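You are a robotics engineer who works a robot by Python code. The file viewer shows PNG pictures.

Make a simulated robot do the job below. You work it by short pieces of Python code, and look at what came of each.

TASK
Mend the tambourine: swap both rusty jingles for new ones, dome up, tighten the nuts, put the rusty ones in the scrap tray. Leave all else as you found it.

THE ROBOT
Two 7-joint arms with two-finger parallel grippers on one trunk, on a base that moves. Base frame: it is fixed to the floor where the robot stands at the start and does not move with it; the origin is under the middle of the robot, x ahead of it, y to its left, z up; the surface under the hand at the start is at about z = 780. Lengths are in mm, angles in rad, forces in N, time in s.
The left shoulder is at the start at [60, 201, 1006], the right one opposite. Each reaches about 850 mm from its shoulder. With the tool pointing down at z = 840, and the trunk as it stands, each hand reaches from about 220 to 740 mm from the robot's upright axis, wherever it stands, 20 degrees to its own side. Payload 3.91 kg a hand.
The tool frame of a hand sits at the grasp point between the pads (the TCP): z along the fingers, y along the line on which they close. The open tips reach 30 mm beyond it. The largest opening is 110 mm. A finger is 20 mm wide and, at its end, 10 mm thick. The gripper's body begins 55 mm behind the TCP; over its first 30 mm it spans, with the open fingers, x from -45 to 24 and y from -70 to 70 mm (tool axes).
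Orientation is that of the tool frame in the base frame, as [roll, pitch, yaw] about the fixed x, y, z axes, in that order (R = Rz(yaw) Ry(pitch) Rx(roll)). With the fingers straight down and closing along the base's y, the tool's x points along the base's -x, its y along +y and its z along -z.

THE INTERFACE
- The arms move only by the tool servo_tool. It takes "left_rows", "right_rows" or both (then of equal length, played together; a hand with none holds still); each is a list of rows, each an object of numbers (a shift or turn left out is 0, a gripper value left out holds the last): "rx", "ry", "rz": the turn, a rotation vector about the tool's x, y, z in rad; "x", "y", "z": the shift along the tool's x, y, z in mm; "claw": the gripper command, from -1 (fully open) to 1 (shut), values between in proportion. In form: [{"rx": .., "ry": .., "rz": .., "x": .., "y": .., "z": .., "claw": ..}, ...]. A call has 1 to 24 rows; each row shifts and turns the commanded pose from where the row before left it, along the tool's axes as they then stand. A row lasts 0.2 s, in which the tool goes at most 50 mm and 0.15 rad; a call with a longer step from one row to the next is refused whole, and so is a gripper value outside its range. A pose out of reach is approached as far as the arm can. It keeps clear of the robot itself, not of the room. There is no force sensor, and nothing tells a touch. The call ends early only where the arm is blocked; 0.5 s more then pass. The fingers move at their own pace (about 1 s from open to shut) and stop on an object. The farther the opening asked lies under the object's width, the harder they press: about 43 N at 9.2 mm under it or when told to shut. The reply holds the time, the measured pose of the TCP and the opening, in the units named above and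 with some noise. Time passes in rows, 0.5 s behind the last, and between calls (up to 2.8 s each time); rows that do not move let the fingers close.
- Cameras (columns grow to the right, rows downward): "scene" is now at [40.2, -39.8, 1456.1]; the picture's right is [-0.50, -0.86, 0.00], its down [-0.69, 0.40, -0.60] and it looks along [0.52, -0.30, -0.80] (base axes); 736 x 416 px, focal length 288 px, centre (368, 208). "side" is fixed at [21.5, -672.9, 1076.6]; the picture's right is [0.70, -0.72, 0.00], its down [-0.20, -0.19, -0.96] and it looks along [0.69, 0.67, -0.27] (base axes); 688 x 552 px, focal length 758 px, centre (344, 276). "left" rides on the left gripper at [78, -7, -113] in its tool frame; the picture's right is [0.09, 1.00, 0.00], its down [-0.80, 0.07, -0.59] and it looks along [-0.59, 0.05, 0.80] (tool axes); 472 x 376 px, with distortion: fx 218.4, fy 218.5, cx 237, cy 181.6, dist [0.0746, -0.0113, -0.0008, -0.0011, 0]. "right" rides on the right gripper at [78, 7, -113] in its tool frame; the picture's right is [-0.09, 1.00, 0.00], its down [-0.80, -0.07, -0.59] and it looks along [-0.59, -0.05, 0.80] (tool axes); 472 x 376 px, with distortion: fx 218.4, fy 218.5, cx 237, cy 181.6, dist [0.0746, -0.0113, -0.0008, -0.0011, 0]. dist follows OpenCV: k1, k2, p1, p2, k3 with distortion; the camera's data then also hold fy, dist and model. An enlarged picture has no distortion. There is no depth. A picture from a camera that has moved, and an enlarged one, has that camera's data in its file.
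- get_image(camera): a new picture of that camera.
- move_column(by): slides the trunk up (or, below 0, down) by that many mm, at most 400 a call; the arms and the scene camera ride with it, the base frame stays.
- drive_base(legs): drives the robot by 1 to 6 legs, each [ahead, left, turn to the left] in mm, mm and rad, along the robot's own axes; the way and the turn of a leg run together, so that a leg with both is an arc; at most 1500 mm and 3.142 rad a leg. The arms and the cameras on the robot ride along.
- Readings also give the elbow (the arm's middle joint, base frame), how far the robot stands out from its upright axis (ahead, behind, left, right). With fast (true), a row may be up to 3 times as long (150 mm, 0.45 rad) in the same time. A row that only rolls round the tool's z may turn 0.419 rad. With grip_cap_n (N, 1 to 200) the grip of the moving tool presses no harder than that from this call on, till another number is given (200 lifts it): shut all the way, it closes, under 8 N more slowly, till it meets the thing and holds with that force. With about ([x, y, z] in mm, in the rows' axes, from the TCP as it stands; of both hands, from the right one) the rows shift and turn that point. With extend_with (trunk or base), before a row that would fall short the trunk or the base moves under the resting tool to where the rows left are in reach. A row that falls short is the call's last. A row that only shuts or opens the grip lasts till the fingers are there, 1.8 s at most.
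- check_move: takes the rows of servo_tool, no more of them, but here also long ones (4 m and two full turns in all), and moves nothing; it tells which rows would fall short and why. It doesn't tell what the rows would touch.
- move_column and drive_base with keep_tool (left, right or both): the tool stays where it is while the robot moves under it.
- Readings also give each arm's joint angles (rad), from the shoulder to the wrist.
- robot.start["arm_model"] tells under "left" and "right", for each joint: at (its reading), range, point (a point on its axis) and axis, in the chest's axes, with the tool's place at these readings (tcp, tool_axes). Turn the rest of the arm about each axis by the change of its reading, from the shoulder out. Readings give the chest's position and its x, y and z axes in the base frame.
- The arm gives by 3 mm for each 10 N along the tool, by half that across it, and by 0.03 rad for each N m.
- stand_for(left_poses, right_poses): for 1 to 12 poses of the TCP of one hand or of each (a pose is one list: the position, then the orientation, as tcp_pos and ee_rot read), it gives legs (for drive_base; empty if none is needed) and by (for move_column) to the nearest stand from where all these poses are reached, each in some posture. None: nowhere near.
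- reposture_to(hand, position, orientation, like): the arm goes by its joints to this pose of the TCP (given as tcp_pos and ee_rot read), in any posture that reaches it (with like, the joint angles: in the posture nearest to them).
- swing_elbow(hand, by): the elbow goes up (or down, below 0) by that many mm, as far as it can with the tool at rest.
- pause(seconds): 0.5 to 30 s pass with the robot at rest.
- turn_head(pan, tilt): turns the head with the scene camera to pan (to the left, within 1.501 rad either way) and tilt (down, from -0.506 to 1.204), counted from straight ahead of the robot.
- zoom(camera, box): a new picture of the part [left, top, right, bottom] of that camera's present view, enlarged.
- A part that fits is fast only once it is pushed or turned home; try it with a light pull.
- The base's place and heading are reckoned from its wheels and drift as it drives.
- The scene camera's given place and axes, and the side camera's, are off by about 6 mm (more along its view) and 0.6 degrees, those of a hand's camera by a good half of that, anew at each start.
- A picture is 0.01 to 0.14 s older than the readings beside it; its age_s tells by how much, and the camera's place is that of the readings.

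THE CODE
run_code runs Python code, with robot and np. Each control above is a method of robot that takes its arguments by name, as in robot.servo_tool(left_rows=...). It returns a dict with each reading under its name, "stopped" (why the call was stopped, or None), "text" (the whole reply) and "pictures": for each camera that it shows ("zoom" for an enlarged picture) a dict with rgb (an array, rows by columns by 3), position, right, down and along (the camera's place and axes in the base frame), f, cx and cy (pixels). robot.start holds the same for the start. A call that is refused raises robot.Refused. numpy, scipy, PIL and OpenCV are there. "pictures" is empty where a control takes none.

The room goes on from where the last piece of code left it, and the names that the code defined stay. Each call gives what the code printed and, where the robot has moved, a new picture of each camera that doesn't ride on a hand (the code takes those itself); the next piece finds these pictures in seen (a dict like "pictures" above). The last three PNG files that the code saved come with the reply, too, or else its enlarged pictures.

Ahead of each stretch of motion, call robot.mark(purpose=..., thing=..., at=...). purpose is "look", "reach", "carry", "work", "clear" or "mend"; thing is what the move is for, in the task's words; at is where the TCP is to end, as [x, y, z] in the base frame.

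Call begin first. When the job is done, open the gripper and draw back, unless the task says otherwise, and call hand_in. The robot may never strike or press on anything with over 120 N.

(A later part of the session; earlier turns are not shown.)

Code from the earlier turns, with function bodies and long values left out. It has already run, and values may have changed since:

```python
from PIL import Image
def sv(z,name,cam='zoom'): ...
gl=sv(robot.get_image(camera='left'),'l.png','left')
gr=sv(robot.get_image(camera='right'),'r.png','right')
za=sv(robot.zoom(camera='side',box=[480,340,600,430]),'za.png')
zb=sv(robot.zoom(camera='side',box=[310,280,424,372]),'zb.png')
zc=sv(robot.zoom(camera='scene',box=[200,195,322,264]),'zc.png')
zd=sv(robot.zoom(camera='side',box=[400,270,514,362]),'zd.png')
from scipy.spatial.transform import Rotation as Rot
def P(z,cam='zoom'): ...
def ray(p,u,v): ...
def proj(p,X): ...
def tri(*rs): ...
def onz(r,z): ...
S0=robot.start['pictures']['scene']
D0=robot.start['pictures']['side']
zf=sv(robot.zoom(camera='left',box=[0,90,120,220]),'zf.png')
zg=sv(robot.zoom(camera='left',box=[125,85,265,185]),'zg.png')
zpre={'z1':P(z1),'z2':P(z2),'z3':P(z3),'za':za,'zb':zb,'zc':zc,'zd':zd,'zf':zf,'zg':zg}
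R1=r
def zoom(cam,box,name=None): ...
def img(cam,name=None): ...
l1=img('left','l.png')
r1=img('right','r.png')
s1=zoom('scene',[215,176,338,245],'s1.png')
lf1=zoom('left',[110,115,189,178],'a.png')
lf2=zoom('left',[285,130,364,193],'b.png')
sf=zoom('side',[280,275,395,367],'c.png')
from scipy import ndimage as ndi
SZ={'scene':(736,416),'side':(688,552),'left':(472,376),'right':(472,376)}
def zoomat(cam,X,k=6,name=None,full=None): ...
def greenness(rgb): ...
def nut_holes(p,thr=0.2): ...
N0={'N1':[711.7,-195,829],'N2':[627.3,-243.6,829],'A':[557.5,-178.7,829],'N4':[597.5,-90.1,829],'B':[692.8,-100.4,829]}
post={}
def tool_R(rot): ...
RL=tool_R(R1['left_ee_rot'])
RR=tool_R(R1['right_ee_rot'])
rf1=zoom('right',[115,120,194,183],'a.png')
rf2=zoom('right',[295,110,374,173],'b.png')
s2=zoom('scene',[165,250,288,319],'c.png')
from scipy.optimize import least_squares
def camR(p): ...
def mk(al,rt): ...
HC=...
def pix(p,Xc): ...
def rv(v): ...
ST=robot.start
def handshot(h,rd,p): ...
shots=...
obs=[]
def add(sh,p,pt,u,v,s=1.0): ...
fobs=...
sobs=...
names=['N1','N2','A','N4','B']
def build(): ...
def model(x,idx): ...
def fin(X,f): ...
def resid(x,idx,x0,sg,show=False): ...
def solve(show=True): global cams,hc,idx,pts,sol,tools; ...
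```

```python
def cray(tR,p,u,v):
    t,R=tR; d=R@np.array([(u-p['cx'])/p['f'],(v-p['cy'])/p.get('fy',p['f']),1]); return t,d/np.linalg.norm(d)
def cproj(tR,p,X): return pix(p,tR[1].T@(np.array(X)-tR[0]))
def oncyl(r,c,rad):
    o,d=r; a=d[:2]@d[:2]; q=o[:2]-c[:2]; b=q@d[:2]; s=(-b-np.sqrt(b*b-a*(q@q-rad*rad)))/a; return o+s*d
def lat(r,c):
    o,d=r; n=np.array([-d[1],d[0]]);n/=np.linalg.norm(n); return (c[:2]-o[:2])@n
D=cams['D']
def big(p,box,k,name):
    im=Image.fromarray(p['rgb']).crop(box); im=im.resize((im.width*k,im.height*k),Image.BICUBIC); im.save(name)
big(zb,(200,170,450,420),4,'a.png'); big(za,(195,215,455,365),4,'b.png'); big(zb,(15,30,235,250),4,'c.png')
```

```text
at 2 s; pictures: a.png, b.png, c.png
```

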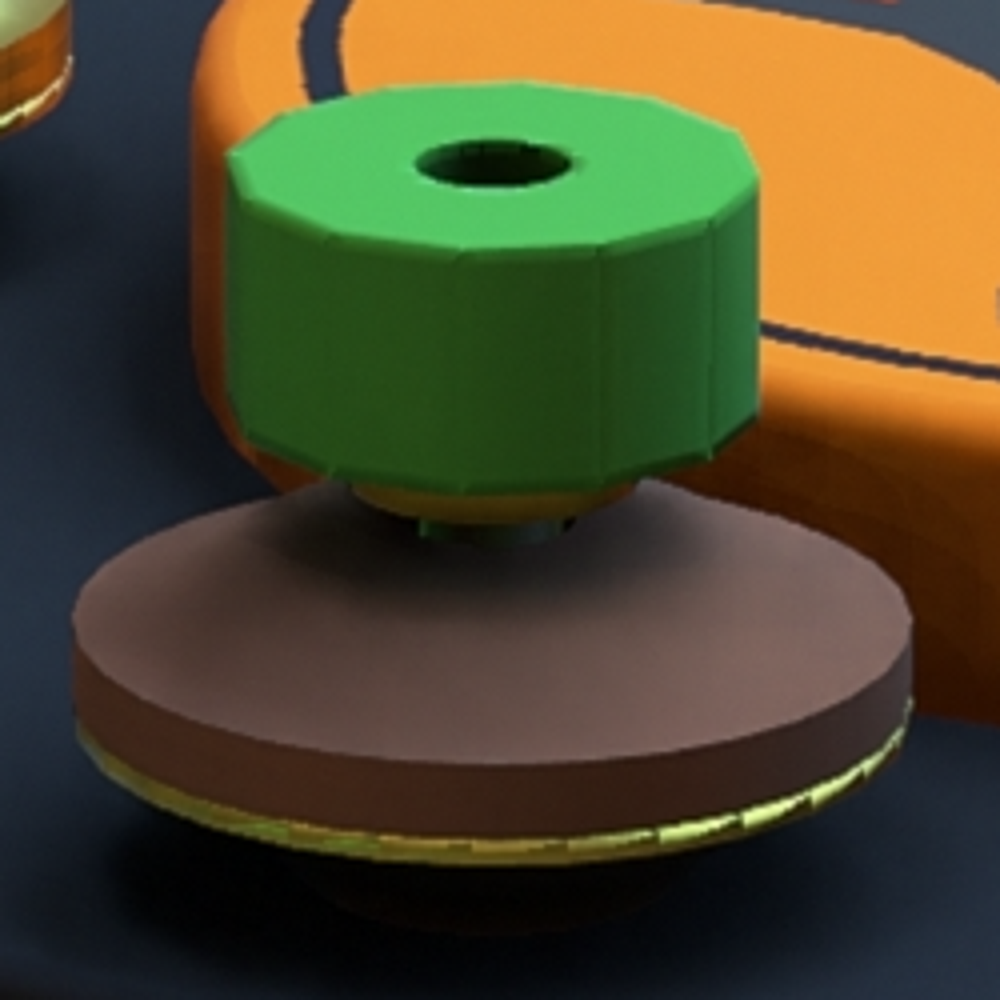

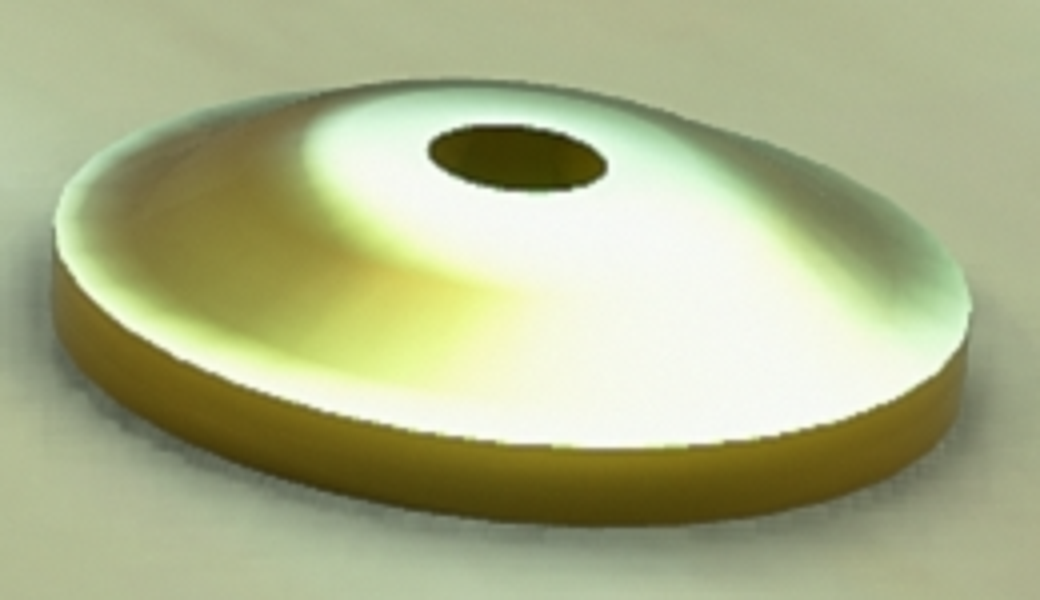

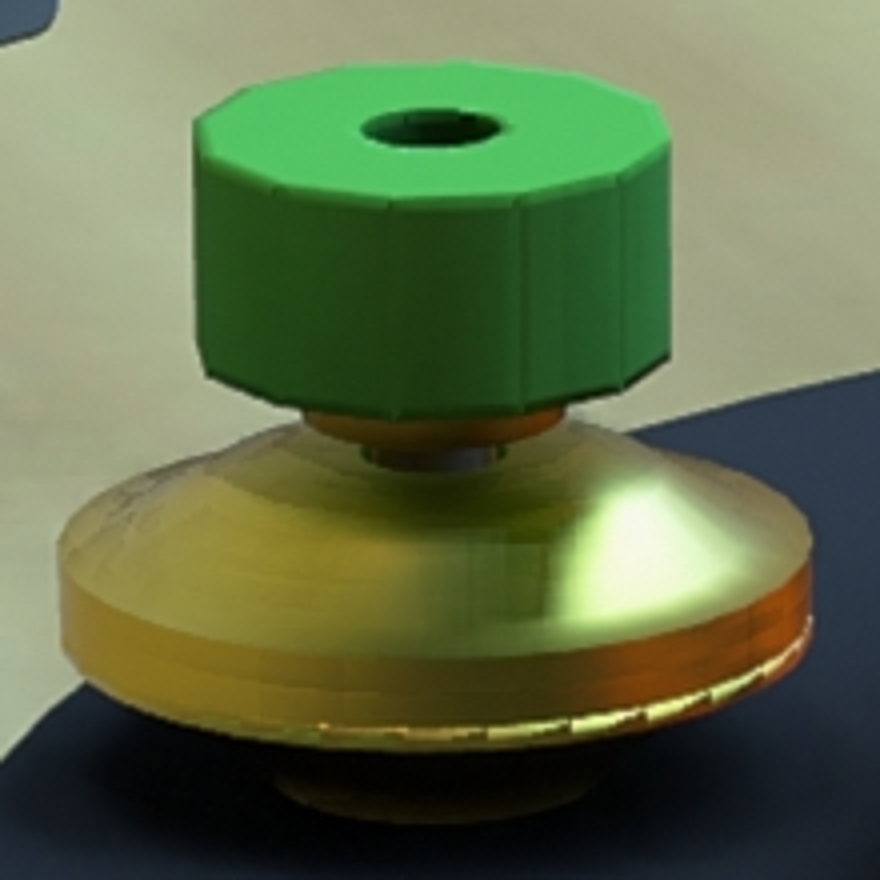

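```python
A=pts['A']
ra=lambda x,y:cray(D,zb,200+x/4,170+y/4)
print('nut half width',lat(ra(227,200),A),lat(ra(761,230),A),'hole',lat(ra(415,163),A),lat(ra(573,163),A))
print('rusty half',lat(ra(73,650),A),lat(ra(913,650),A))
print('nut top/bot',oncyl(ra(470,252),A,11.2),oncyl(ra(470,493),A,11.2),'collar bot',oncyl(ra(495,525),A,6.5))
print('rusty rim top,bot, brass bot',oncyl(ra(493,765),A,17.5),oncyl(ra(493,838),A,17.5),oncyl(ra(493,866),A,17.5),'hole front',oncyl(ra(495,547),A,3.5))
J=pts['JR'];rb=lambda x,y:cray(D,za,195+x/4,215+y/4)
print('new half',lat(rb(54,260),J),lat(rb(970,320),J),'hole',lat(rb(428,152),J),lat(rb(608,166),J))
print('new rim',oncyl(rb(520,444),J,17.5),oncyl(rb(520,521),J,17.5))
C=sol.x[idx['pent']][:3]
zz=zpre['z2']
print('hub r',lat(cray(D,zz,183,275),C),'disc r',lat(cray(D,zz,44,320),C),lat(cray(D,zz,655,340),C))
print('hub',oncyl(cray(D,zz,350,320),C,55),oncyl(cray(D,zz,350,355),C,55),'disc',oncyl(cray(D,zz,350,412),C,103),oncyl(cray(D,zz,350,446),C,103))
# tray
for uv in [(319,396),(431,377),(513,438),(380,467)]: print('tray side',uv)
print(tri(cray(D,D0,320,396),cray(cams['S0'],S0,368,224)),tri(cray(D,D0,380,466),cray(cams['S0'],S0,416,221)))
# arm model
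AM=ST['arm_model']
def fk(h,q):
    m=AM[h];R=np.eye(3);t=np.zeros(3);P_=[];A_=[]
    for a0,qq,p,ax in zip(m['at'],q,m['point'],m['axis']):
        p=np.array(p);ax=np.array(ax)/np.linalg.norm(ax);P_.append(R@p+t);A_.append(R@ax)
        Ri=rv(ax*(qq-a0)); t=t+R@(p-Ri@p); R=R@Ri
    return R@np.array(m['tcp'])+t,R@np.array(m['tool_axes']).T,np.array(P_),np.array(A_)
def chest(rd): return np.array(rd['chest position']),np.array(rd['chest axes']).T
def fkw(h,rd,q=None):
    c,Rc=chest(rd);t,R,P_,A_=fk(h,rd[h+'_joint angles'] if q is None else q);return c+Rc@t,Rc@R,P_@Rc.T+c
print(fkw('left',R1)[0],R1['left_tcp_pos'],fkw('right',R1)[0],R1['right_tcp_pos'])
def Rdown(yaw): return tool_R([np.pi,0,yaw])
def ik(h,rd,X,R,q0=None,n=60):
    c,Rc=chest(rd);Xc=Rc.T@(np.array(X)-c);Rt=Rc.T@R;q=np.array(rd[h+'_joint angles'] if q0 is None else q0,float)
    for i in range(n):
        t,Rr,P_,A_=fk(h,q);e=np.r_[(Xc-t)/300,Rot.from_matrix(Rt@Rr.T).as_rotvec()]
        Jm=np.r_[np.cross(A_,t-P_).T/300,A_.T];dq=Jm.T@np.linalg.solve(Jm@Jm.T+1e-4*np.eye(6),e)
        q+=dq*min(1,0.1/max(1e-9,np.abs(dq).max()))
    return q,np.linalg.norm(e)
for h in('left','right'):
    for k in('A','B','JL','JR'):
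        print(h,k,ik(h,R1,pts[k]+[0,0,20],Rdown(2.716)))
```

```text
nut half width -11.57410317440465 11.214921389956812 hole -3.552810810901723 3.184268647415882
rusty half -18.219619385941495 17.85934453674095
nut top/bot [ 548.83 -180.46  831.52] [ 548.85 -180.48  820.79] collar bot [ 552.97 -178.11  817.71]
rusty rim top,bot, brass bot [ 544.86 -185.54  810.94] [ 544.87 -185.54  807.68] [ 544.87 -185.55  806.43] hole front [ 555.18 -176.07  815.64]
new half -17.95831036418394 17.92243524557054 hole -3.5405304113854656 3.503579585549007
new rim [ 590.53 -356.92  791.05] [ 590.63 -357.09  787.77]
hub r -56.330714091890734 disc r -103.97731827642677 103.88319650605949
hub [ 596.27 -192.64  812.07] [ 596.39 -192.78  800.16] disc [ 559.65 -223.68  799.52] [ 559.77 -223.82  788.47]
tray side (319, 396)
tray side (431, 377)
tray side (513, 438)
tray side (380, 467)
(array([ 418.02, -253.58,  813.  ]), [0.12, 0.12]) (array([ 361.51, -369.59,  816.09]), [1.05, 1.05])
[640.08  28.45 974.7 ] [642.8, 26.8, 973.1] [ 357.54 -328.25  939.83] [359.5, -327.8, 938.0]
left A (array([-0.55,  1.12,  0.  ,  1.14, -0.34,  1.1 ,  0.74]), np.float64(3.7864967619099553e-16))
left B (array([-0.3 ,  1.13, -0.02,  0.94, -0.34,  1.19,  0.44]), np.float64(2.972861043870738e-16))
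left JL (array([-0.21,  0.63, -0.13,  2.  , -0.48,  0.61,  0.51]), np.float64(4.170488170987469e-16))
left JR (array([-0.6 ,  1.7 ,  0.02,  0.1 , -0.3 ,  1.47,  0.64]), np.float64(0.19224947907420217))
right A (array([-0.29,  0.86, -0.03,  1.47, -0.39,  0.95,  0.52]), np.float64(6.652491441216359e-16))
right B (array([-0.41,  1.29,  0.01,  0.72, -0.34,  1.3 ,  0.54]), np.float64(5.978633629683104e-16))
right JL (array([-0.75,  1.16,  0.07,  1.34, -0.39,  0.94,  1.06]), np.float64(4.0097120491282536e-16))
right JR (array([-0.  ,  1.09, -0.07,  0.94, -0.32,  1.13,  0.11]), np.float64(8.573264826564646e-16))
at 2 s; pictures: none, as the robot has not moved
```

```python
def yawof(R): return np.arctan2(R[1,0],R[0,0])
cmd={'left':dict(p=tools['L1'][0].copy(),yaw=2.716,claw=-1.0),'right':dict(p=tools['R1'][0].copy(),yaw=2.716,claw=-1.0)}
print(cmd,yawof(tools['L1'][1]),yawof(tools['R1'][1]))
def claw(w): return float(np.clip(1-w/55,-1,1))
def rows_from(h,path):
    # path: list of (p,yaw,claw)
    p=cmd[h]['p'].copy();y=cmd[h]['yaw'];out=[]
    for q,yy,c in path:
        d=Rdown(y).T@(np.array(q)-p); row={}
        for k,v in zip('xyz',d):
            if abs(v)>1e-6: row[k]=float(v)
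        if abs(yy-y)>1e-9: row['rz']=float(-(yy-y))
        row['claw']=float(c); out.append(row); p=np.array(q,float);y=yy
    return out
def ease(n,a=0.25):
    t=np.arange(1,n+1)/n; 
    v=np.minimum(1,np.minimum((np.arange(n)+0.7)/(a*n+1e-9),(n-np.arange(n)-0.3)/(a*n+1e-9))) if a>0 else np.ones(n)
    return np.cumsum(v)/v.sum()
def curve(ctrl,n,a=0.25):
    # Bezier through control points, equal arc steps with easing
    c=np.array(ctrl,float);t=np.linspace(0,1,400)[:,None];m=len(c)-1
    from math import comb
    B=sum(comb(m,i)*t**i*(1-t)**(m-i)*c[i] for i in range(m+1))
    s=np.r_[0,np.cumsum(np.linalg.norm(np.diff(B,axis=0),axis=1))]
    if s[-1]<1e-9: return np.repeat(c[:1],n,0)
    e=ease(n,a)*s[-1]; return np.stack([np.interp(e,s,B[:,k]) for k in range(3)],1)
def plan(h,ctrl,n,yaw=None,w=None,a=0.25,ya=0.0,wfrom=0):
    c=cmd[h];ps=curve([c['p']]+list(ctrl),n,a);yaw=c['yaw'] if yaw is None else yaw
    ys=c['yaw']+(yaw-c['yaw'])*ease(n,ya);cl=c['claw'] if w is None else claw(w)
    return [(ps[i],ys[i],cl if i>=wfrom else c['claw']) for i in range(n)]
LOG=[];last=R1
def pad(path,n): return path+[path[-1]]*(n-len(path))
def go(left=None,right=None,check=False,quiet=False,**kw):
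    global last
    n=max(len(left or []),len(right or []));paths={h:pad(p,n) for h,p in(('left',left),('right',right)) if p}
    if check:
        print('check:',robot.check_move(**{h+'_rows':rows_from(h,p[:24]) for h,p in paths.items()})['text']);return
    for i in range(0,n,24):
        r=robot.servo_tool(**{h+'_rows':rows_from(h,p[i:i+24]) for h,p in paths.items()},**kw)
        for h,p in paths.items():
            q,y,c=p[i:i+24][-1];cmd[h]=dict(p=np.array(q,float),yaw=y,claw=c)
        last=r;LOG.append((r,{h:dict(cmd[h]) for h in cmd}))
        if r['stopped']: print('STOPPED',r['text']);break
    if not quiet: rep(paths.keys())
    return last
def rep(hs=('left','right')):
    r=last
    for h in hs:
        e=Rot.from_matrix(tool_R(r[h+'_ee_rot'])@Rdown(cmd[h]['yaw']).T).as_rotvec()
        print(h,'t',r['clock'],'cmd',cmd[h]['p'],round(cmd[h]['yaw'],3),'meas-cmd',np.array(r[h+'_tcp_pos'])-cmd[h]['p'],'rot err mrad',e*1000,'w',r[h+'_width'],'q',r[h+'_joint angles'])
psiA=np.radians(-38.4)
pl=plan('left',[[A[0]+10,A[1]+30,960],[A[0],A[1],878]],24,yaw=psiA,w=44)
pr=plan('right',[[465,-390,945]],8,w=50)
go(pl,pr,check=True)
print(max(abs(x.get('rz',0)) for x in rows_from('left',pl)))
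```

```text
{'left': {'p': array([641.9 ,  27.69, 974.42]), 'yaw': 2.716, 'claw': -1.0}, 'right': {'p': array([ 359.  , -328.29,  938.52]), 'yaw': 2.716, 'claw': -1.0}} 2.7161271204888955 2.715942667956119
check: every row is in reach
0.1410919346985764
at 2 s; pictures: scene, side
```

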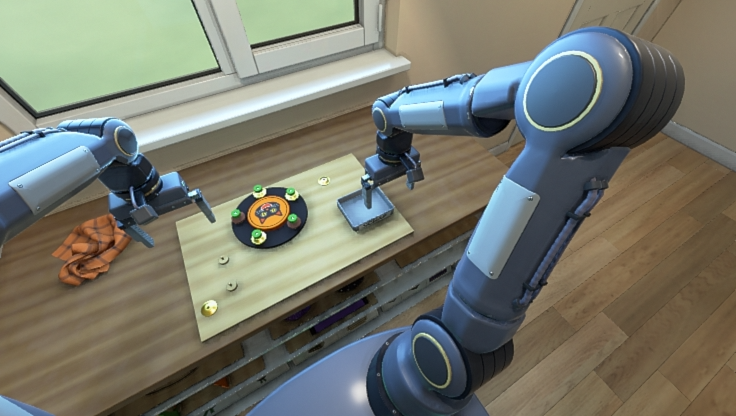

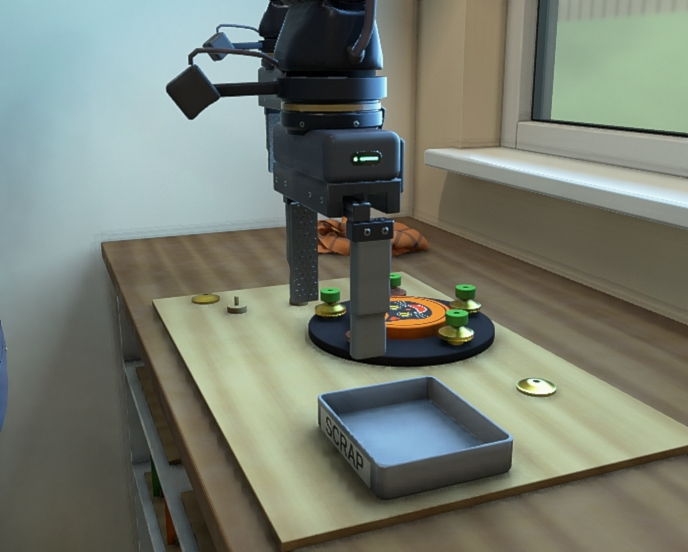

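```python
robot.mark(purpose='reach',thing='nut over the near rusty jingle',at=[float(A[0]),float(A[1]),850.])
go(pl,pr)
fl=img('left','l.png')
la=zoomat('left',A+[0,0,5],k=3,name='a.png',full=fl)
sa=zoomat('side',A+[0,0,10],k=6,name='b.png')
print(nut_holes(la),nut_holes(sa))
```

```text
left t 7.6 cmd [ 557.81 -173.77  878.  ] -0.67 meas-cmd [ 0.79  2.07 -0.3 ] rot err mrad [ 3.27 -0.03  6.2 ] w 44.4 q [-0.274, 1.154, 0.597, 1.134, -0.86, 1.318, -2.386]
right t 7.6 cmd [ 465. -390.  945.] 2.716 meas-cmd [ 2.4 -0.8  0.4] rot err mrad [ 2.69  2.07 -1.  ] w 49.6 q [0.063, 0.559, -0.101, 1.37, -0.316, 1.18, -0.03]
[(np.float64(235.27678571428572), np.float64(178.45833333333334), 336)] [(np.float64(528.7061068702291), np.float64(124.32442748091603), 131), (np.float64(157.98066298342542), np.float64(212.5718232044199), 181), (np.float64(357.37205387205387), np.float64(361.43939393939394), 297)]
at 8 s; pictures: scene, side, l.png, a.png, b.png
```

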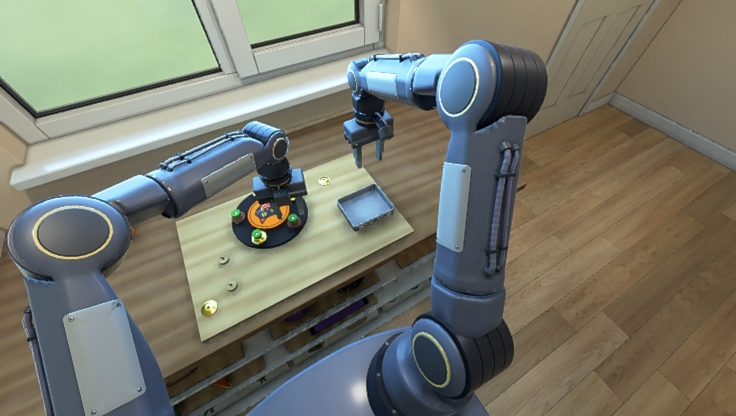

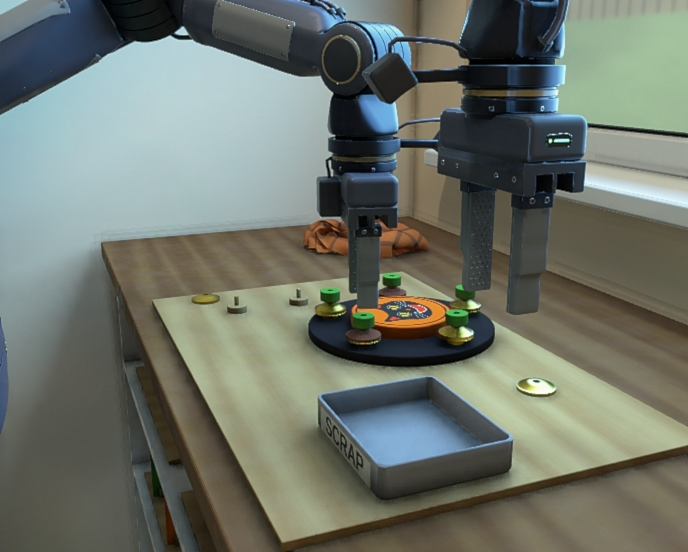

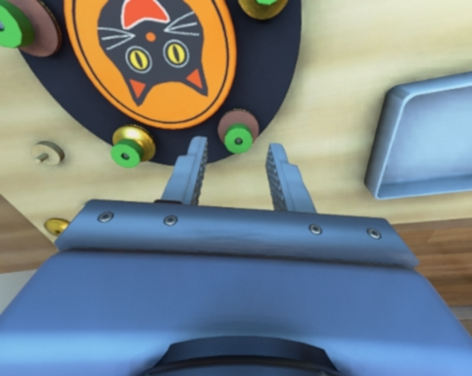

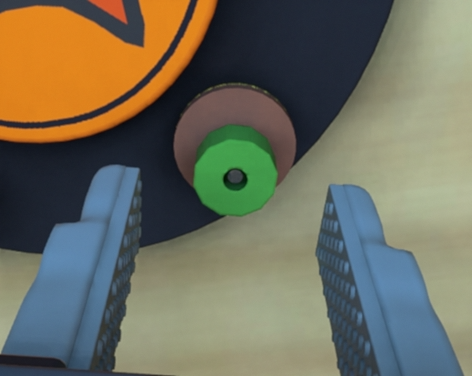

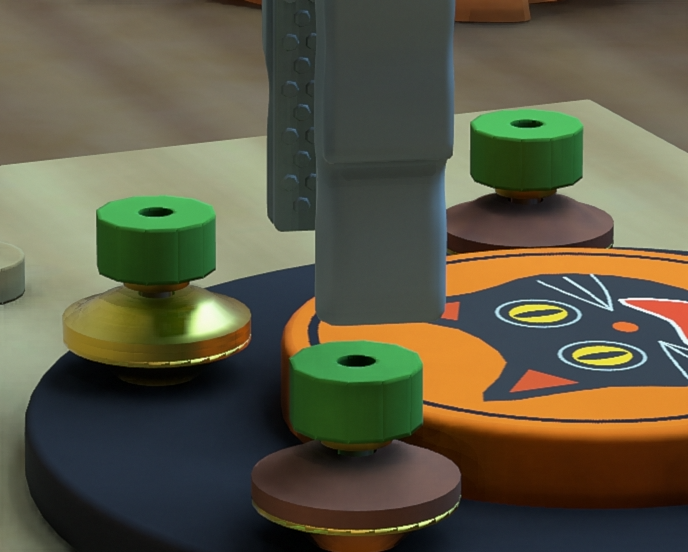

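```python
def camtool(h,p):
    Rt=camR(p)@HC[h][1].T; return p['position']-Rt@HC[h][0],Rt
t2,Rt2=camtool('left',fl); print(t2-cmd['left']['p'],Rot.from_matrix(Rt2@Rdown(cmd['left']['yaw']).T).as_rotvec()*1000)
print('fk',fkw('left',last)[0]-cmd['left']['p'])
shots['L2']=('left',0)+handshot('left',last,fl)
for k in('A','N4','B'):
    p=zoomat('left',pts[k],full=fl,name=('a.png' if k=='A' else None)); hs=nut_holes(p); print(k,hs)
    if hs: add('L2',p,k,hs[0][0],hs[0][1],0.7)
    if k=='A': pA=p
p=zoomat('left',pts['JL'],full=fl,name='b.png');pJ=p
add('D',sa,'B',528.7,124.3,0.7)
big(sa,(250,180,470,340),4,'c.png')
```

```text
[0.38 1.14 1.1 ] [3.01 1.03 5.08]
fk [-0.45  1.33  1.44]
A [(np.float64(234.84456928838952), np.float64(187.80711610486892), 1335)]
N4 [(np.float64(239.51234567901236), np.float64(184.36625514403292), 972)]
B []
at 8 s; pictures: a.png, b.png, c.png
```

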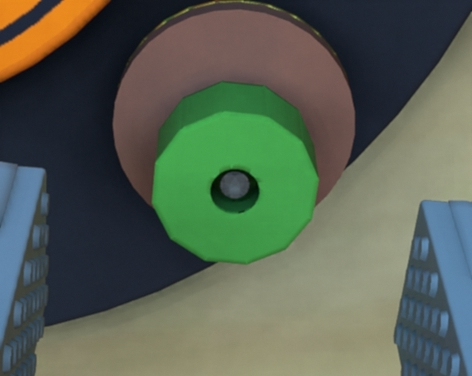

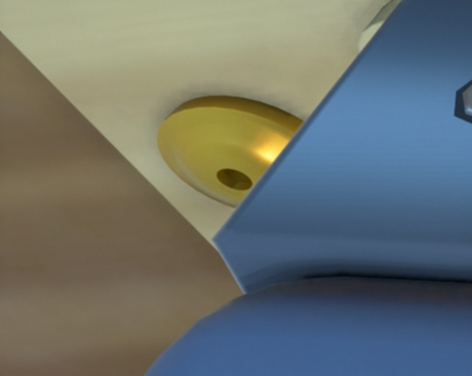

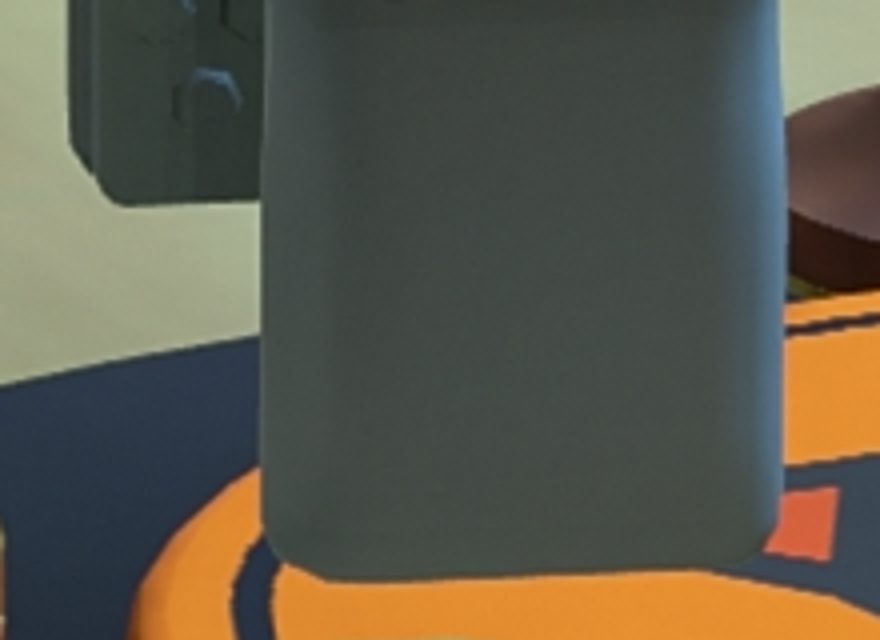

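```python
add('L2',pJ,'JL',234.5,179,1)
fobs+= [('left',pA,[10,-22.1,30],(46,168)),('left',pA,[-10,-22.1,30],(45,321)),('left',pA,[10,22.1,30],(421,200)),('left',pA,[-10,22.1,30],(393,343))]
sobs+= [('L2',sa,[-10,-22.1,30],(275,231.7))]
solve(False)
idx_,x0_,sg_=build(); 
import io,contextlib
b_=io.StringIO()
with contextlib.redirect_stdout(b_): resid(sol.x,idx_,x0_,sg_,True)
print('\n'.join(l for l in b_.getvalue().split('\n') if l.startswith(('L2','left','side'))))
t,R=tools['L2'];print('tool',t-cmd['left']['p'],'A in tool',R.T@(pts['A']-t),'world',pts['A']-t)
# nut flats' direction
c=cams['L2']
for uv in [(216,110),(263,111),(301,137),(318,183),(312,222),(286,252),(246,265),(205,260),(169,237),(152,199),(157,157),(181,124)]:
    X=onz(cray(c,pA,*uv),pts['A'][2]-0.3)-pts['A'];print(np.round([np.hypot(*X[:2]),np.degrees(np.arctan2(X[1],X[0]))%30],1),end=' ')
```

```text
cost 67.61169842148506
pent [638.2706, -156.6249, 831.3177, 81.8323, -0.4195] [0.464, 0.474, 0.772, 0.177, 0.001]
JL [559.0215, 103.4005] [0.569, 0.646]
JR [605.5513, -347.5639] [0.69, 0.763]
zj [795.6892] [0.814]
P1 [559.2294, 38.8669, 806.986] 
scene [-2.2224, -1.2263, 5.7712, -0.0017, -0.0049, -0.0049] 
side [-0.8178, -0.3186, -4.2967, 0.0064, -0.0011, 0.0045] 
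left [-0.3917, -0.0385, -3.4064, 0.0002, 0.002, -0.0028] 
right [-2.1809, 1.8962, 6.7681, -0.0045, 0.0021, 0.0031] 
odo [-0.0644, 1.2889, -0.0017] 
fin [-0.0667, 0.6923, 0.022] [0.059, 0.12, 0.642]
S0 [-0.0393, -0.0381, 0.0802, -0.0001, 0.0, -0.0001] 
S1 [0.1741, -0.0004, -0.113, 0.0001, -0.0, 0.0003] 
L0 [0.1651, -0.0342, -0.3889, 0.0003, 0.0002, 0.0001] 
L1 [0.3807, -0.1518, 0.4047, -0.0001, -0.0004, -0.0005] 
R0 [-0.0673, 0.1252, 0.011, 0.0, 0.0001, 0.0] 
R1 [0.1309, 0.142, -0.0224, 0.0002, -0.0003, -0.0] 
L2 [-0.6838, -0.0292, 0.0002, 0.0002, -0.0002, 0.0006] 
{'N1': array([ 713.01, -189.95,  831.32]), 'N2': array([ 629.67, -238.  ,  831.32]), 'A': array([ 558.22, -173.59,  831.32]), 'N4': array([597.4 , -85.73, 831.32]), 'B': array([693.06, -95.84, 831.32]), 'JL': array([559.02, 103.4 , 795.69]), 'JR': array([ 605.55, -347.56,  795.69]), 'P1': array([559.23,  38.87, 806.99])}
L2 A [ 0.11 -0.3 ]
L2 N4 [-0.21  0.81]
L2 JL [ 0.03 -0.29]
left [10, -54.9, 30] [-1.15  0.7 ]
left [-10, -54.9, 30] [0.59 5.77]
left [10, 54.9, 30] [0.14 1.36]
left [-10, 54.9, 30] [0.37 3.79]
left [10, -22.1, 30] [0.5  1.08]
left [-10, -22.1, 30] [ -0.19 -10.63]
left [10, 22.1, 30] [-0.29  0.77]
left [-10, 22.1, 30] [ 0.48 -5.15]
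side R1 [10, 54.9, 30] [1.72 0.71]
side R1 [-10, 54.9, 30] [-1.64 -1.42]
side R0 [10, 54.9, 30] [-1.74  1.94]
side R0 [-10, 54.9, 30] [ 1.97 -1.96]
side L2 [-10, -22.1, 30] [-2.5  -2.88]
tool [-0.1   1.57  0.4 ] A in tool [ 1.37  0.91 47.08] world [  0.51  -1.4  -47.08]
[11.2 10.2] [11.4  8.7] [11.3  6.7] [11.3 30. ] [11.9  0.6] [12.4  2.9] [12.2  4.8] [12.1  7. ] [12.   7.3] [11.5  6.7] [11.3  4.8] [11.5  5.7]
at 8 s; pictures: none, as the robot has not moved
```

```python
fobs=[f for f in fobs if not (f[1] is pA and f[2][0]==-10)]
def solve2(pre=()):
    b_=io.StringIO()
    with contextlib.redirect_stdout(b_): solve(True)
    print('\n'.join(l for l in b_.getvalue().split('\n') if l.startswith(('cost','pent','JL','JR','zj','fin')+tuple(pre))))
solve2(('L2','left','side'))
t,R=tools['L2'];print('tool',t-cmd['left']['p'],'A in tool',R.T@(pts['A']-t),'world',pts['A']-t)
def nutphase(c,p,X):
    # radial profile of the green silhouette on the top plane, far half (no side wall seen there)
    a=p['rgb'].astype(float);d=a[...,1]-np.maximum(a[...,0],a[...,2])
    tc=np.arctan2(*(c[0]-X)[1::-1]);out=[]
    for th in tc+np.pi+np.radians(np.arange(-85,86,2)):
        rr=np.arange(8,14,0.05);uv=np.array([cproj(c,p,X+[r*np.cos(th),r*np.sin(th),0]) for r in rr])
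        v=ndi.map_coordinates(d,[uv[:,1]-.5,uv[:,0]-.5],order=1);i=np.argmax(v<0.4*np.median(v[:20]));out.append((th,rr[i]))
    o=np.array(out);M=np.c_[np.ones(len(o)),np.cos(o[:,0]),np.sin(o[:,0]),np.cos(12*o[:,0]),np.sin(12*o[:,0])]
    k=np.linalg.lstsq(M,o[:,1],rcond=None)[0]
    return k[:3],np.hypot(k[3],k[4]),'flat normal deg',(np.degrees(np.arctan2(k[4],k[3]))/12+15)%30
print(nutphase(cams['L2'],pA,pts['A']), 'hand',np.degrees(yawof(R))%30)
```

```text
L2 A [ 0.06 -0.45]
L2 N4 [-0.05  0.71]
L2 JL [ 0.01 -0.36]
left [10, -54.9, 30] [-0.74 -0.63]
left [-10, -54.9, 30] [0.54 1.2 ]
left [10, 54.9, 30] [-0.55  0.12]
left [-10, 54.9, 30] [ 0.72 -0.5 ]
left [10, -22.1, 30] [ 0.06 -0.26]
left [10, 22.1, 30] [-0.07 -0.45]
side R1 [10, 54.9, 30] [3.36 0.52]
side R1 [-10, 54.9, 30] [-3.3  -1.18]
side R0 [10, 54.9, 30] [-0.92  1.79]
side R0 [-10, 54.9, 30] [ 0.97 -1.56]
side L2 [-10, -22.1, 30] [-0.56 -1.02]
cost 20.8557575524984
pent [638.287, -156.593, 831.5611, 81.8618, -0.4193] [0.465, 0.475, 0.772, 0.18, 0.001]
JL [558.9703, 103.4787] [0.571, 0.651]
JR [605.5745, -347.5965] [0.691, 0.768]
zj [795.9223] [0.814]
side [-0.6742, -0.3082, -4.3702, 0.0067, -0.0013, 0.0043] 
left [-0.4627, 0.3269, -3.7579, 0.0001, 0.0024, -0.0029] 
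fin [-0.2802, 0.8084, 0.0814] [0.063, 0.141, 0.643]
L2 [-0.5617, -0.1045, -0.1113, 0.0001, -0.0002, 0.0006] 
tool [0.02 1.5  0.29] A in tool [ 1.21  0.91 46.72] world [  0.37  -1.31 -46.73]
(array([11.25, -0.47,  0.35]), np.float64(0.1395444241587521), 'flat normal deg', np.float64(21.002190768312918)) hand 21.95582723926212
at 8 s; pictures: none, as the robot has not moved
```

```python
tg=cmd['left']['p']+[0.37,-1.31,-28.0]
go(plan('left',[tg+[0,0,12],tg],5,yaw=psiA-0.012,w=32))
def hcam(h): return hc[h]
def tool_ray(h,p,u,v): return cray(hc[h],p,u,v)
def hzoom(h,Xt,k=6,name=None):
    full=img(h); t,R=HC[h]; W,H=SZ[h]
    tt,Rt=camtool(h,full); return zoomat(h,tt+Rt@np.array(Xt,float),k,name,full)
pA2=hzoom('left',[0,0,22],6,'a.png'); hs=nut_holes(pA2); print(hs, onz(tool_ray('left',pA2,*hs[0][:2]),18.7))
sa2=zoomat('side',A+[0,0,-5],6,'b.png')
```

```text
left t 9.0 cmd [ 558.18 -175.08  850.  ] -0.682 meas-cmd [-0.68  3.88 -1.2 ] rot err mrad [-1.72 -1.18 -1.79] w 32.5 q [-0.262, 1.187, 0.576, 1.162, -0.885, 1.255, -2.386]
[(np.float64(246.17352024922118), np.float64(193.64579439252336), 1605)] [ 1.31  1.01 18.7 ]
at 9 s; pictures: scene, side, a.png, b.png
```

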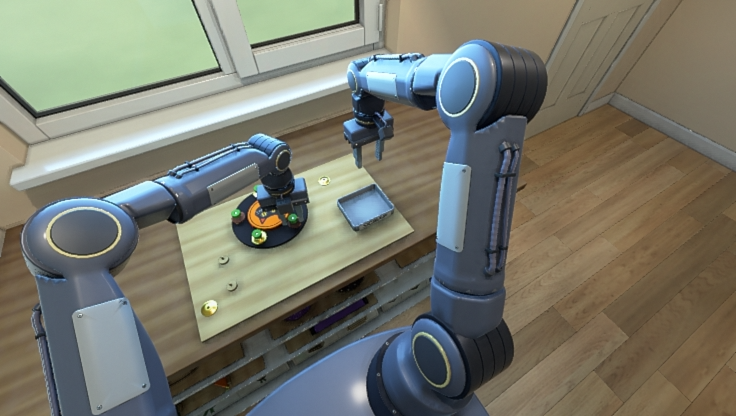

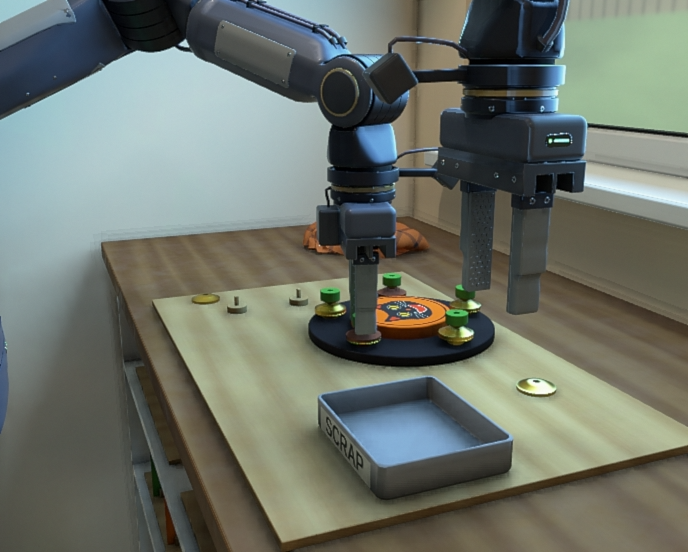

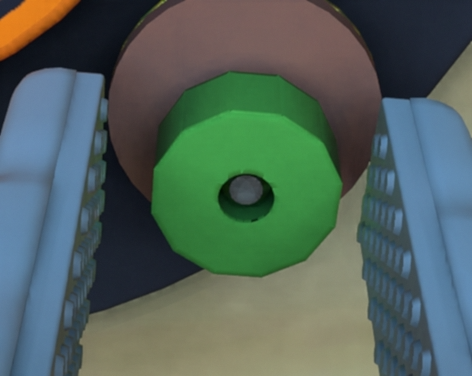

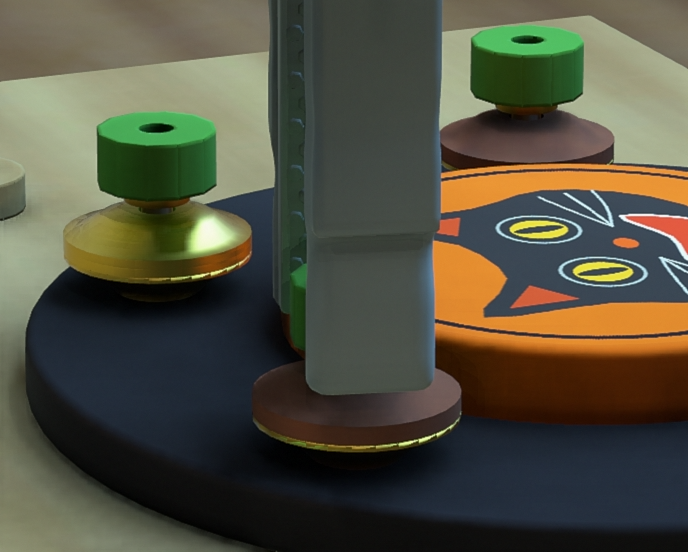

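```python
fl=img('left');t3,Rt3=camtool('left',fl); print(t3-cmd['left']['p'],Rot.from_matrix(Rt3@Rdown(cmd['left']['yaw']).T).as_rotvec()*1000)
print('fk',fkw('left',last)[0]-cmd['left']['p'])
big(sa2,(250,250,470,410),4,'c.png')
D=cams['D']
# near finger's outer bottom edge, midpoint, as seen in the first hover picture
t,R=tools['L2']
for y in (28,30,32):
    print(y,cproj(D,sa,t+R@[-10,y,30]),cproj(D,sa,t+R@[10,y,30]),cproj(D,sa,t+R@[0,y,30]))
print(cproj(D,sa,t+R@[-10,23,30]))
print(nut_holes(sa2),cproj(D,sa2,pts['B']),cproj(D,sa2,pts['N4']))
# apparent size of the nut gives its depth
print(nutphase(hc['left'],pA2,np.array([1.31,1.01,18.7])))
print(nutphase(hc['left'],pA,np.array([1.21,0.91,46.72])))
```

```text
[0.62 2.91 0.49] [-0.22 -3.02 -0.22]
fk [-0.9   2.97  1.47]
28 [316.82 320.15] [437.28 314.85] [377.15 317.49]
30 [318.66 323.92] [439.42 318.59] [379.15 321.25]
32 [320.52 327.71] [441.58 322.35] [381.15 325.03]
[312.24 310.81]
[(np.float64(529.1129032258065), np.float64(40.20967741935484), 124), (np.float64(158.80645161290323), np.float64(128.53225806451613), 186), (np.float64(298.0), np.float64(259.1363636363636), 44)] [528.98  40.31] [158.34 128.74]
(array([11.25, -0.62,  0.02]), np.float64(0.13600595533474077), 'flat normal deg', np.float64(29.917157323346018))
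(array([11.25, -0.58,  0.02]), np.float64(0.14211216564085077), 'flat normal deg', np.float64(0.9181413526541196))
at 9 s; pictures: c.png
```

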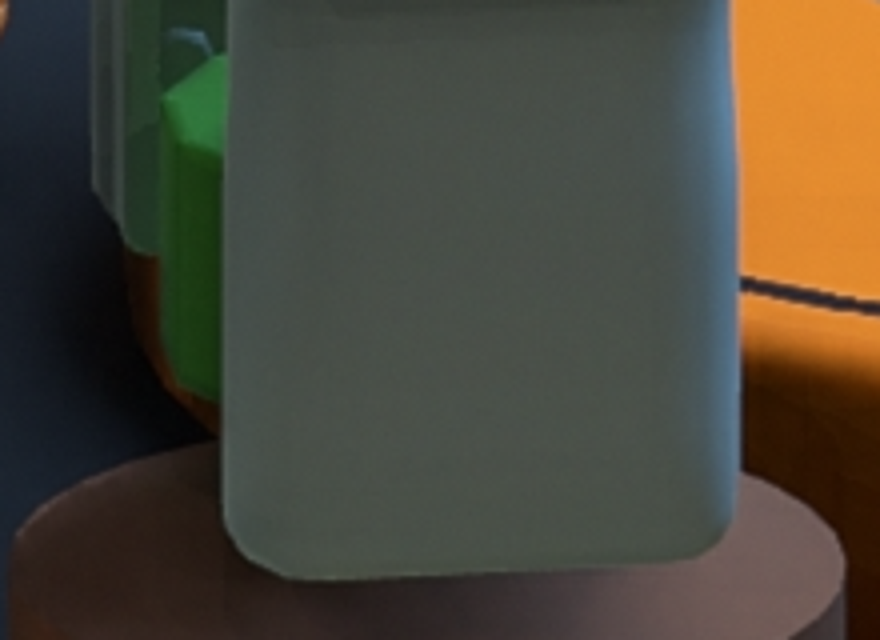

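```python
def tool_from(h,Rt,handobs,sideobs):
    # handobs: (p,worldpoint,u,v); sideobs: (p,toolpoint,u,v) -> tool position
    rs=[]
    for p,X,u,v in handobs:
        o,d=tool_ray(h,p,u,v); rs.append((np.array(X)-Rt@o,Rt@d))
    for p,Xt,u,v in sideobs:
        o,d=cray(cams['D'],p,u,v); rs.append((o-Rt@np.array(Xt,float),d))
    return tri(*rs)
Rm=handshot('left',last,fl)[1]
t,e=tool_from('left',Rm,[(pA2,pts['A'],246.2,193.6)],[(sa2,[0,25.35,30],370.1,392.8)])
print(t,e,t-cmd['left']['p'],'A in tool',Rm.T@(pts['A']-t),'world',pts['A']-t)
print(robot.check_move(left_rows=[{'rz':-0.419}]*12+[{'rz':-0.2}])['text'])
try: print(robot.check_move(left_rows=[{'rz':-0.3,'z':-0.1}]*3)['text'])
except Exception as e: print(e)
```

```text
[ 557.56 -171.85  849.66] [0.11, 0.11] [-0.62  3.22 -0.34] A in tool [ 1.55  0.94 18.1 ] world [  0.64  -1.73 -18.1 ]
every row is in reach
every row is in reach
at 9 s; pictures: scene, side
```

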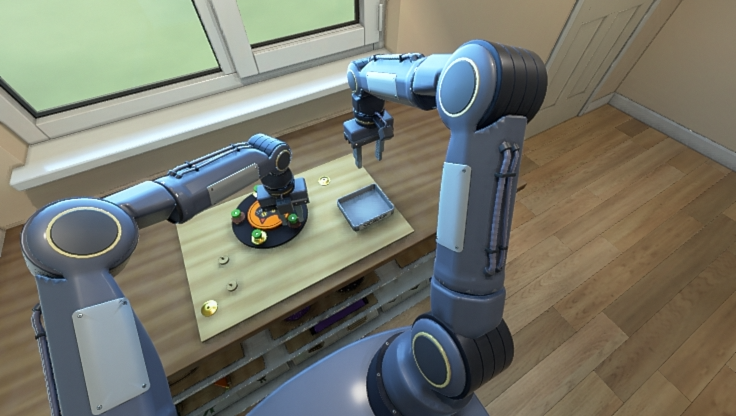

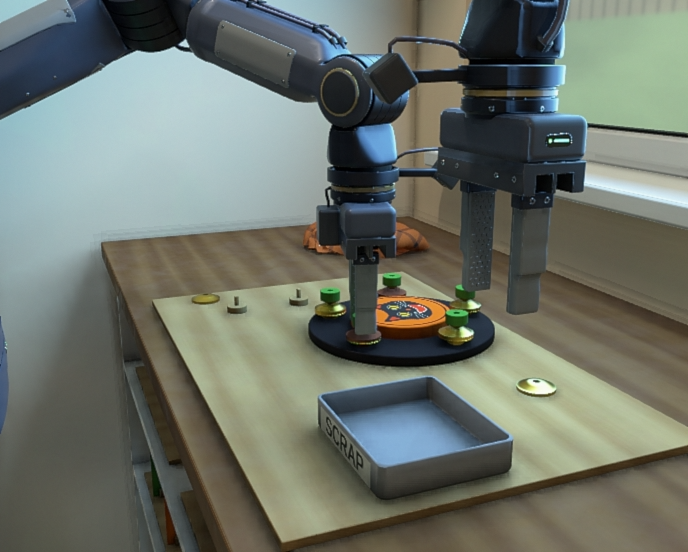

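```python
tg=cmd['left']['p']+[0.64,-1.73,0.3]
go(plan('left',[tg],2,a=0))
pA3=hzoom('left',[0,0,22],6,'a.png'); hs=nut_holes(pA3); print(hs, onz(tool_ray('left',pA3,*hs[0][:2]),18.4))
sa3=zoomat('side',A+[0,0,-5],6); big(sa3,(250,250,470,410),4,'c.png')
t3,Rt3=camtool('left',pA3); print(t3-cmd['left']['p'],Rot.from_matrix(Rt3@Rdown(cmd['left']['yaw']).T).as_rotvec()*1000)
```

```text
left t 9.9 cmd [ 558.82 -176.81  850.3 ] -0.682 meas-cmd [ 0.88  2.01 -0.9 ] rot err mrad [-0.03 -2.56 -1.79] w 32.5 q [-0.265, 1.192, 0.576, 1.148, -0.885, 1.262, -2.391]
[(np.float64(235.7262415695892), np.float64(206.09717964438994), 1631)] [-0.33 -0.08 18.4 ]
[0.27 2.5  0.14] [-0.29 -0.79 -1.26]
at 10 s; pictures: scene, side, a.png, c.png
```

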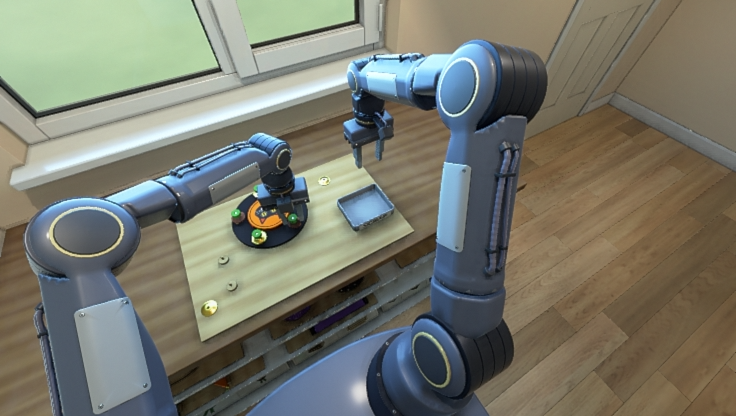

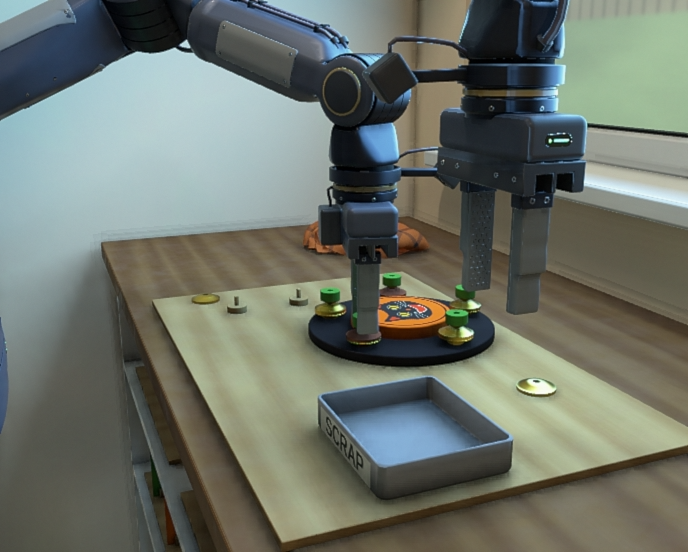

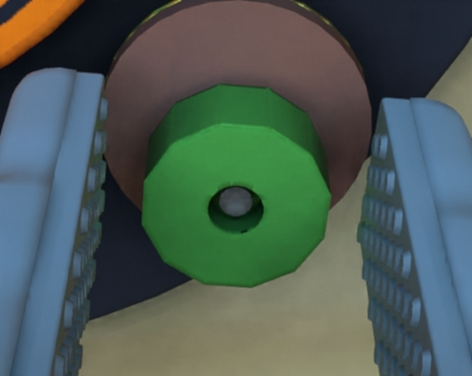

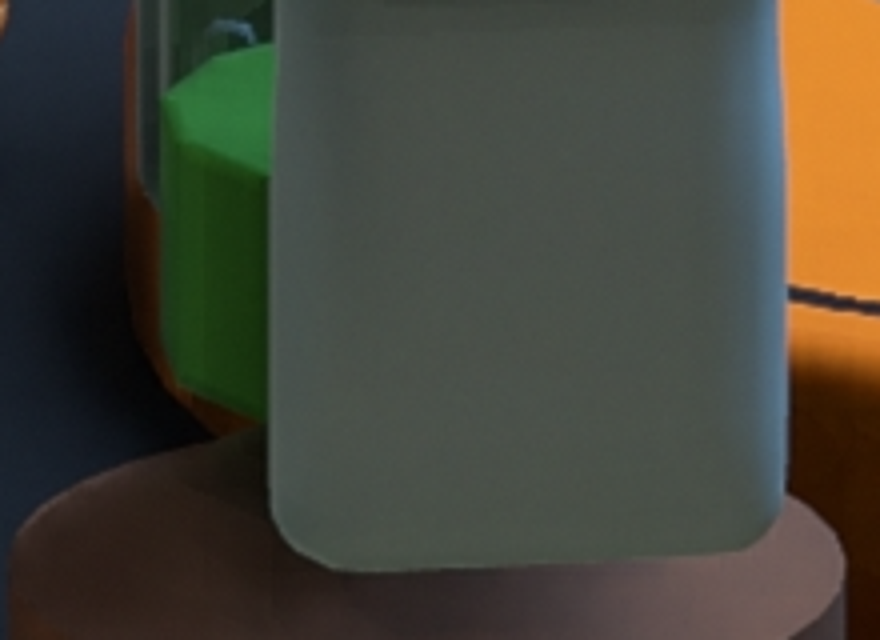

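```python
robot.mark(purpose='work',thing='nut over the near rusty jingle',at=[float(x) for x in pts['A']+[0,0,19]])
ref_side=zoom('side',[295,255,505,375])
c=cmd['left']
path=[(c['p'].copy(),c['yaw'],1.0)]+[(c['p']+[0,0,0.05*(i+1)],c['yaw']+0.1*(i+1),1.0) for i in range(5)]
psi0=c['yaw'];z0=c['p'][2]
go(path,grip_cap_n=30)
pA4=hzoom('left',[0,0,22],6,'a.png'); hs=nut_holes(pA4); print(hs, onz(tool_ray('left',pA4,*hs[0][:2]),18.4))
sa4=zoomat('side',A+[0,0,-5],6,'b.png'); print(nut_holes(sa4),nut_holes(sa3))
t3,Rt3=camtool('left',pA4); print(t3-cmd['left']['p'],Rot.from_matrix(Rt3@Rdown(cmd['left']['yaw']).T).as_rotvec()*1000)
```

```text
left t 12.1 cmd [ 558.82 -176.81  850.55] -0.182 meas-cmd [0.58 1.01 0.75] rot err mrad [-0.4   1.09  5.21] w 20.6 q [-0.307, 1.176, 0.492, 1.138, -0.803, 1.234, -1.923]
[(np.float64(236.33143507972665), np.float64(208.14464692482915), 1756)] [-0.6   0.02 18.4 ]
[(np.float64(525.202479338843), np.float64(41.62396694214876), 121), (np.float64(156.8862433862434), np.float64(131.06084656084656), 189)] [(np.float64(529.2142857142857), np.float64(40.23015873015873), 126), (np.float64(158.78494623655914), np.float64(128.55913978494624), 186)]
[0.21 2.45 0.61] [2.34 0.6  3.46]
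at 12 s; pictures: scene, side, a.png, b.png
```

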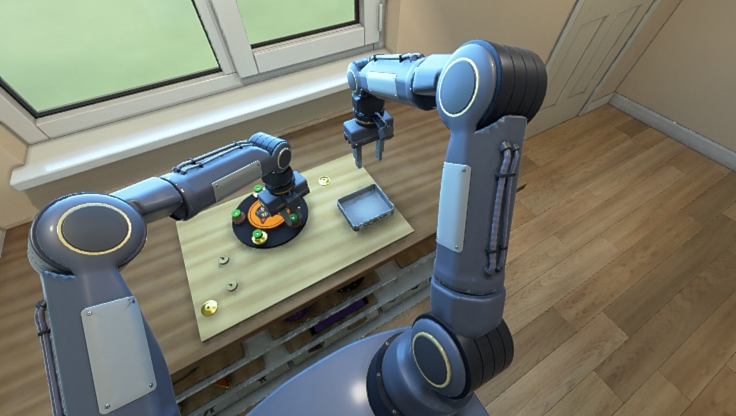

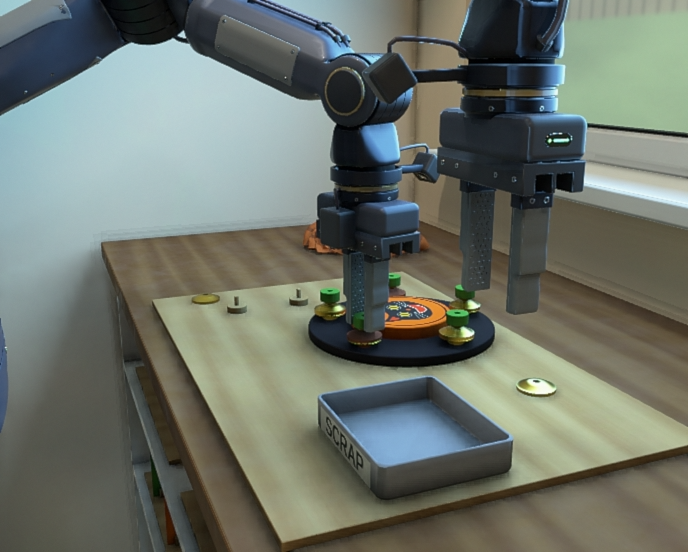

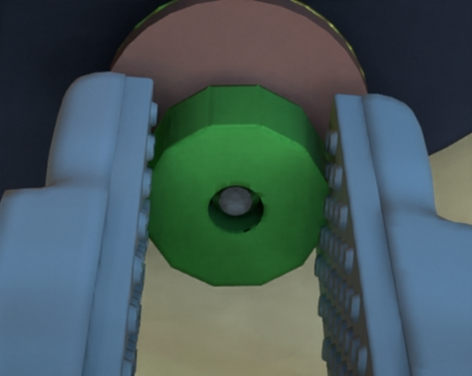

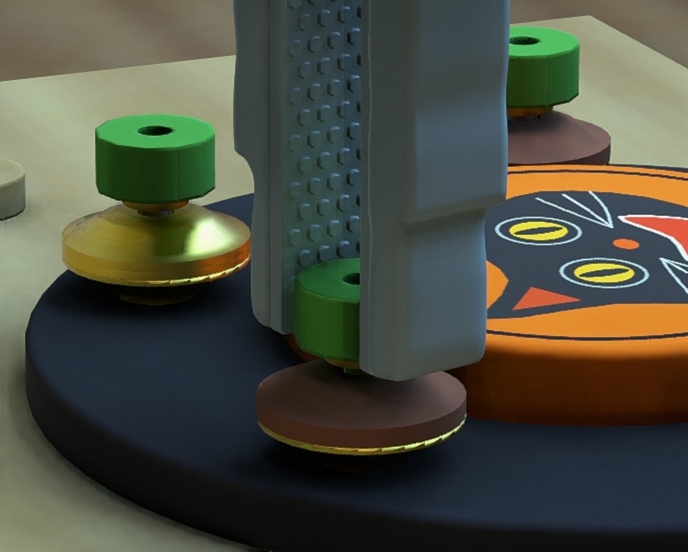

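```python
def turn(h,dpsi,dz,step=0.148,dxy=(0,0)):
    c=cmd[h];n=int(np.ceil(abs(dpsi)/step))
    return [(c['p']+np.array([dxy[0],dxy[1],dz])*(i+1)/n,c['yaw']+dpsi*(i+1)/n,c['claw']) for i in range(n)]
go(turn('left',1.18,0.3))
def look_nut(X,h='left',names=('a.png','b.png')):
    p=hzoom(h,[0,0,22],6,names[0]); hs=nut_holes(p)
    if hs: print('hand',np.round(hs[0],1), onz(tool_ray(h,p,*hs[0][:2]),18.4))
    s=zoomat('side',X+[0,0,-5],6,names[1]); print('side',np.round(nut_holes(s),1).tolist())
    t3,Rt3=camtool(h,p); print('cam-cmd',t3-cmd[h]['p'],Rot.from_matrix(Rt3@Rdown(cmd[h]['yaw']).T).as_rotvec()*1000)
    return p,s
A0=A.copy()
pA5,sa5=look_nut(A0); big(sa5,(235,240,485,490),4,'c.png')
```

```text
left t 14.0 cmd [ 558.82 -176.81  850.85] 0.998 meas-cmd [0.38 0.51 0.65] rot err mrad [3.32 3.32 3.21] w 20.4 q [-0.4, 1.143, 0.3, 1.136, -0.625, 1.168, -0.827]
hand [ 237.2  208.7 1852. ] [-0.66  0.13 18.4 ]
side [[160.4, 133.0, 182.0], [370.9, 280.3, 239.0]]
cam-cmd [-0.74  2.5   1.38] [3.77 2.62 2.63]
at 14 s; pictures: scene, side, a.png, b.png, c.png
```

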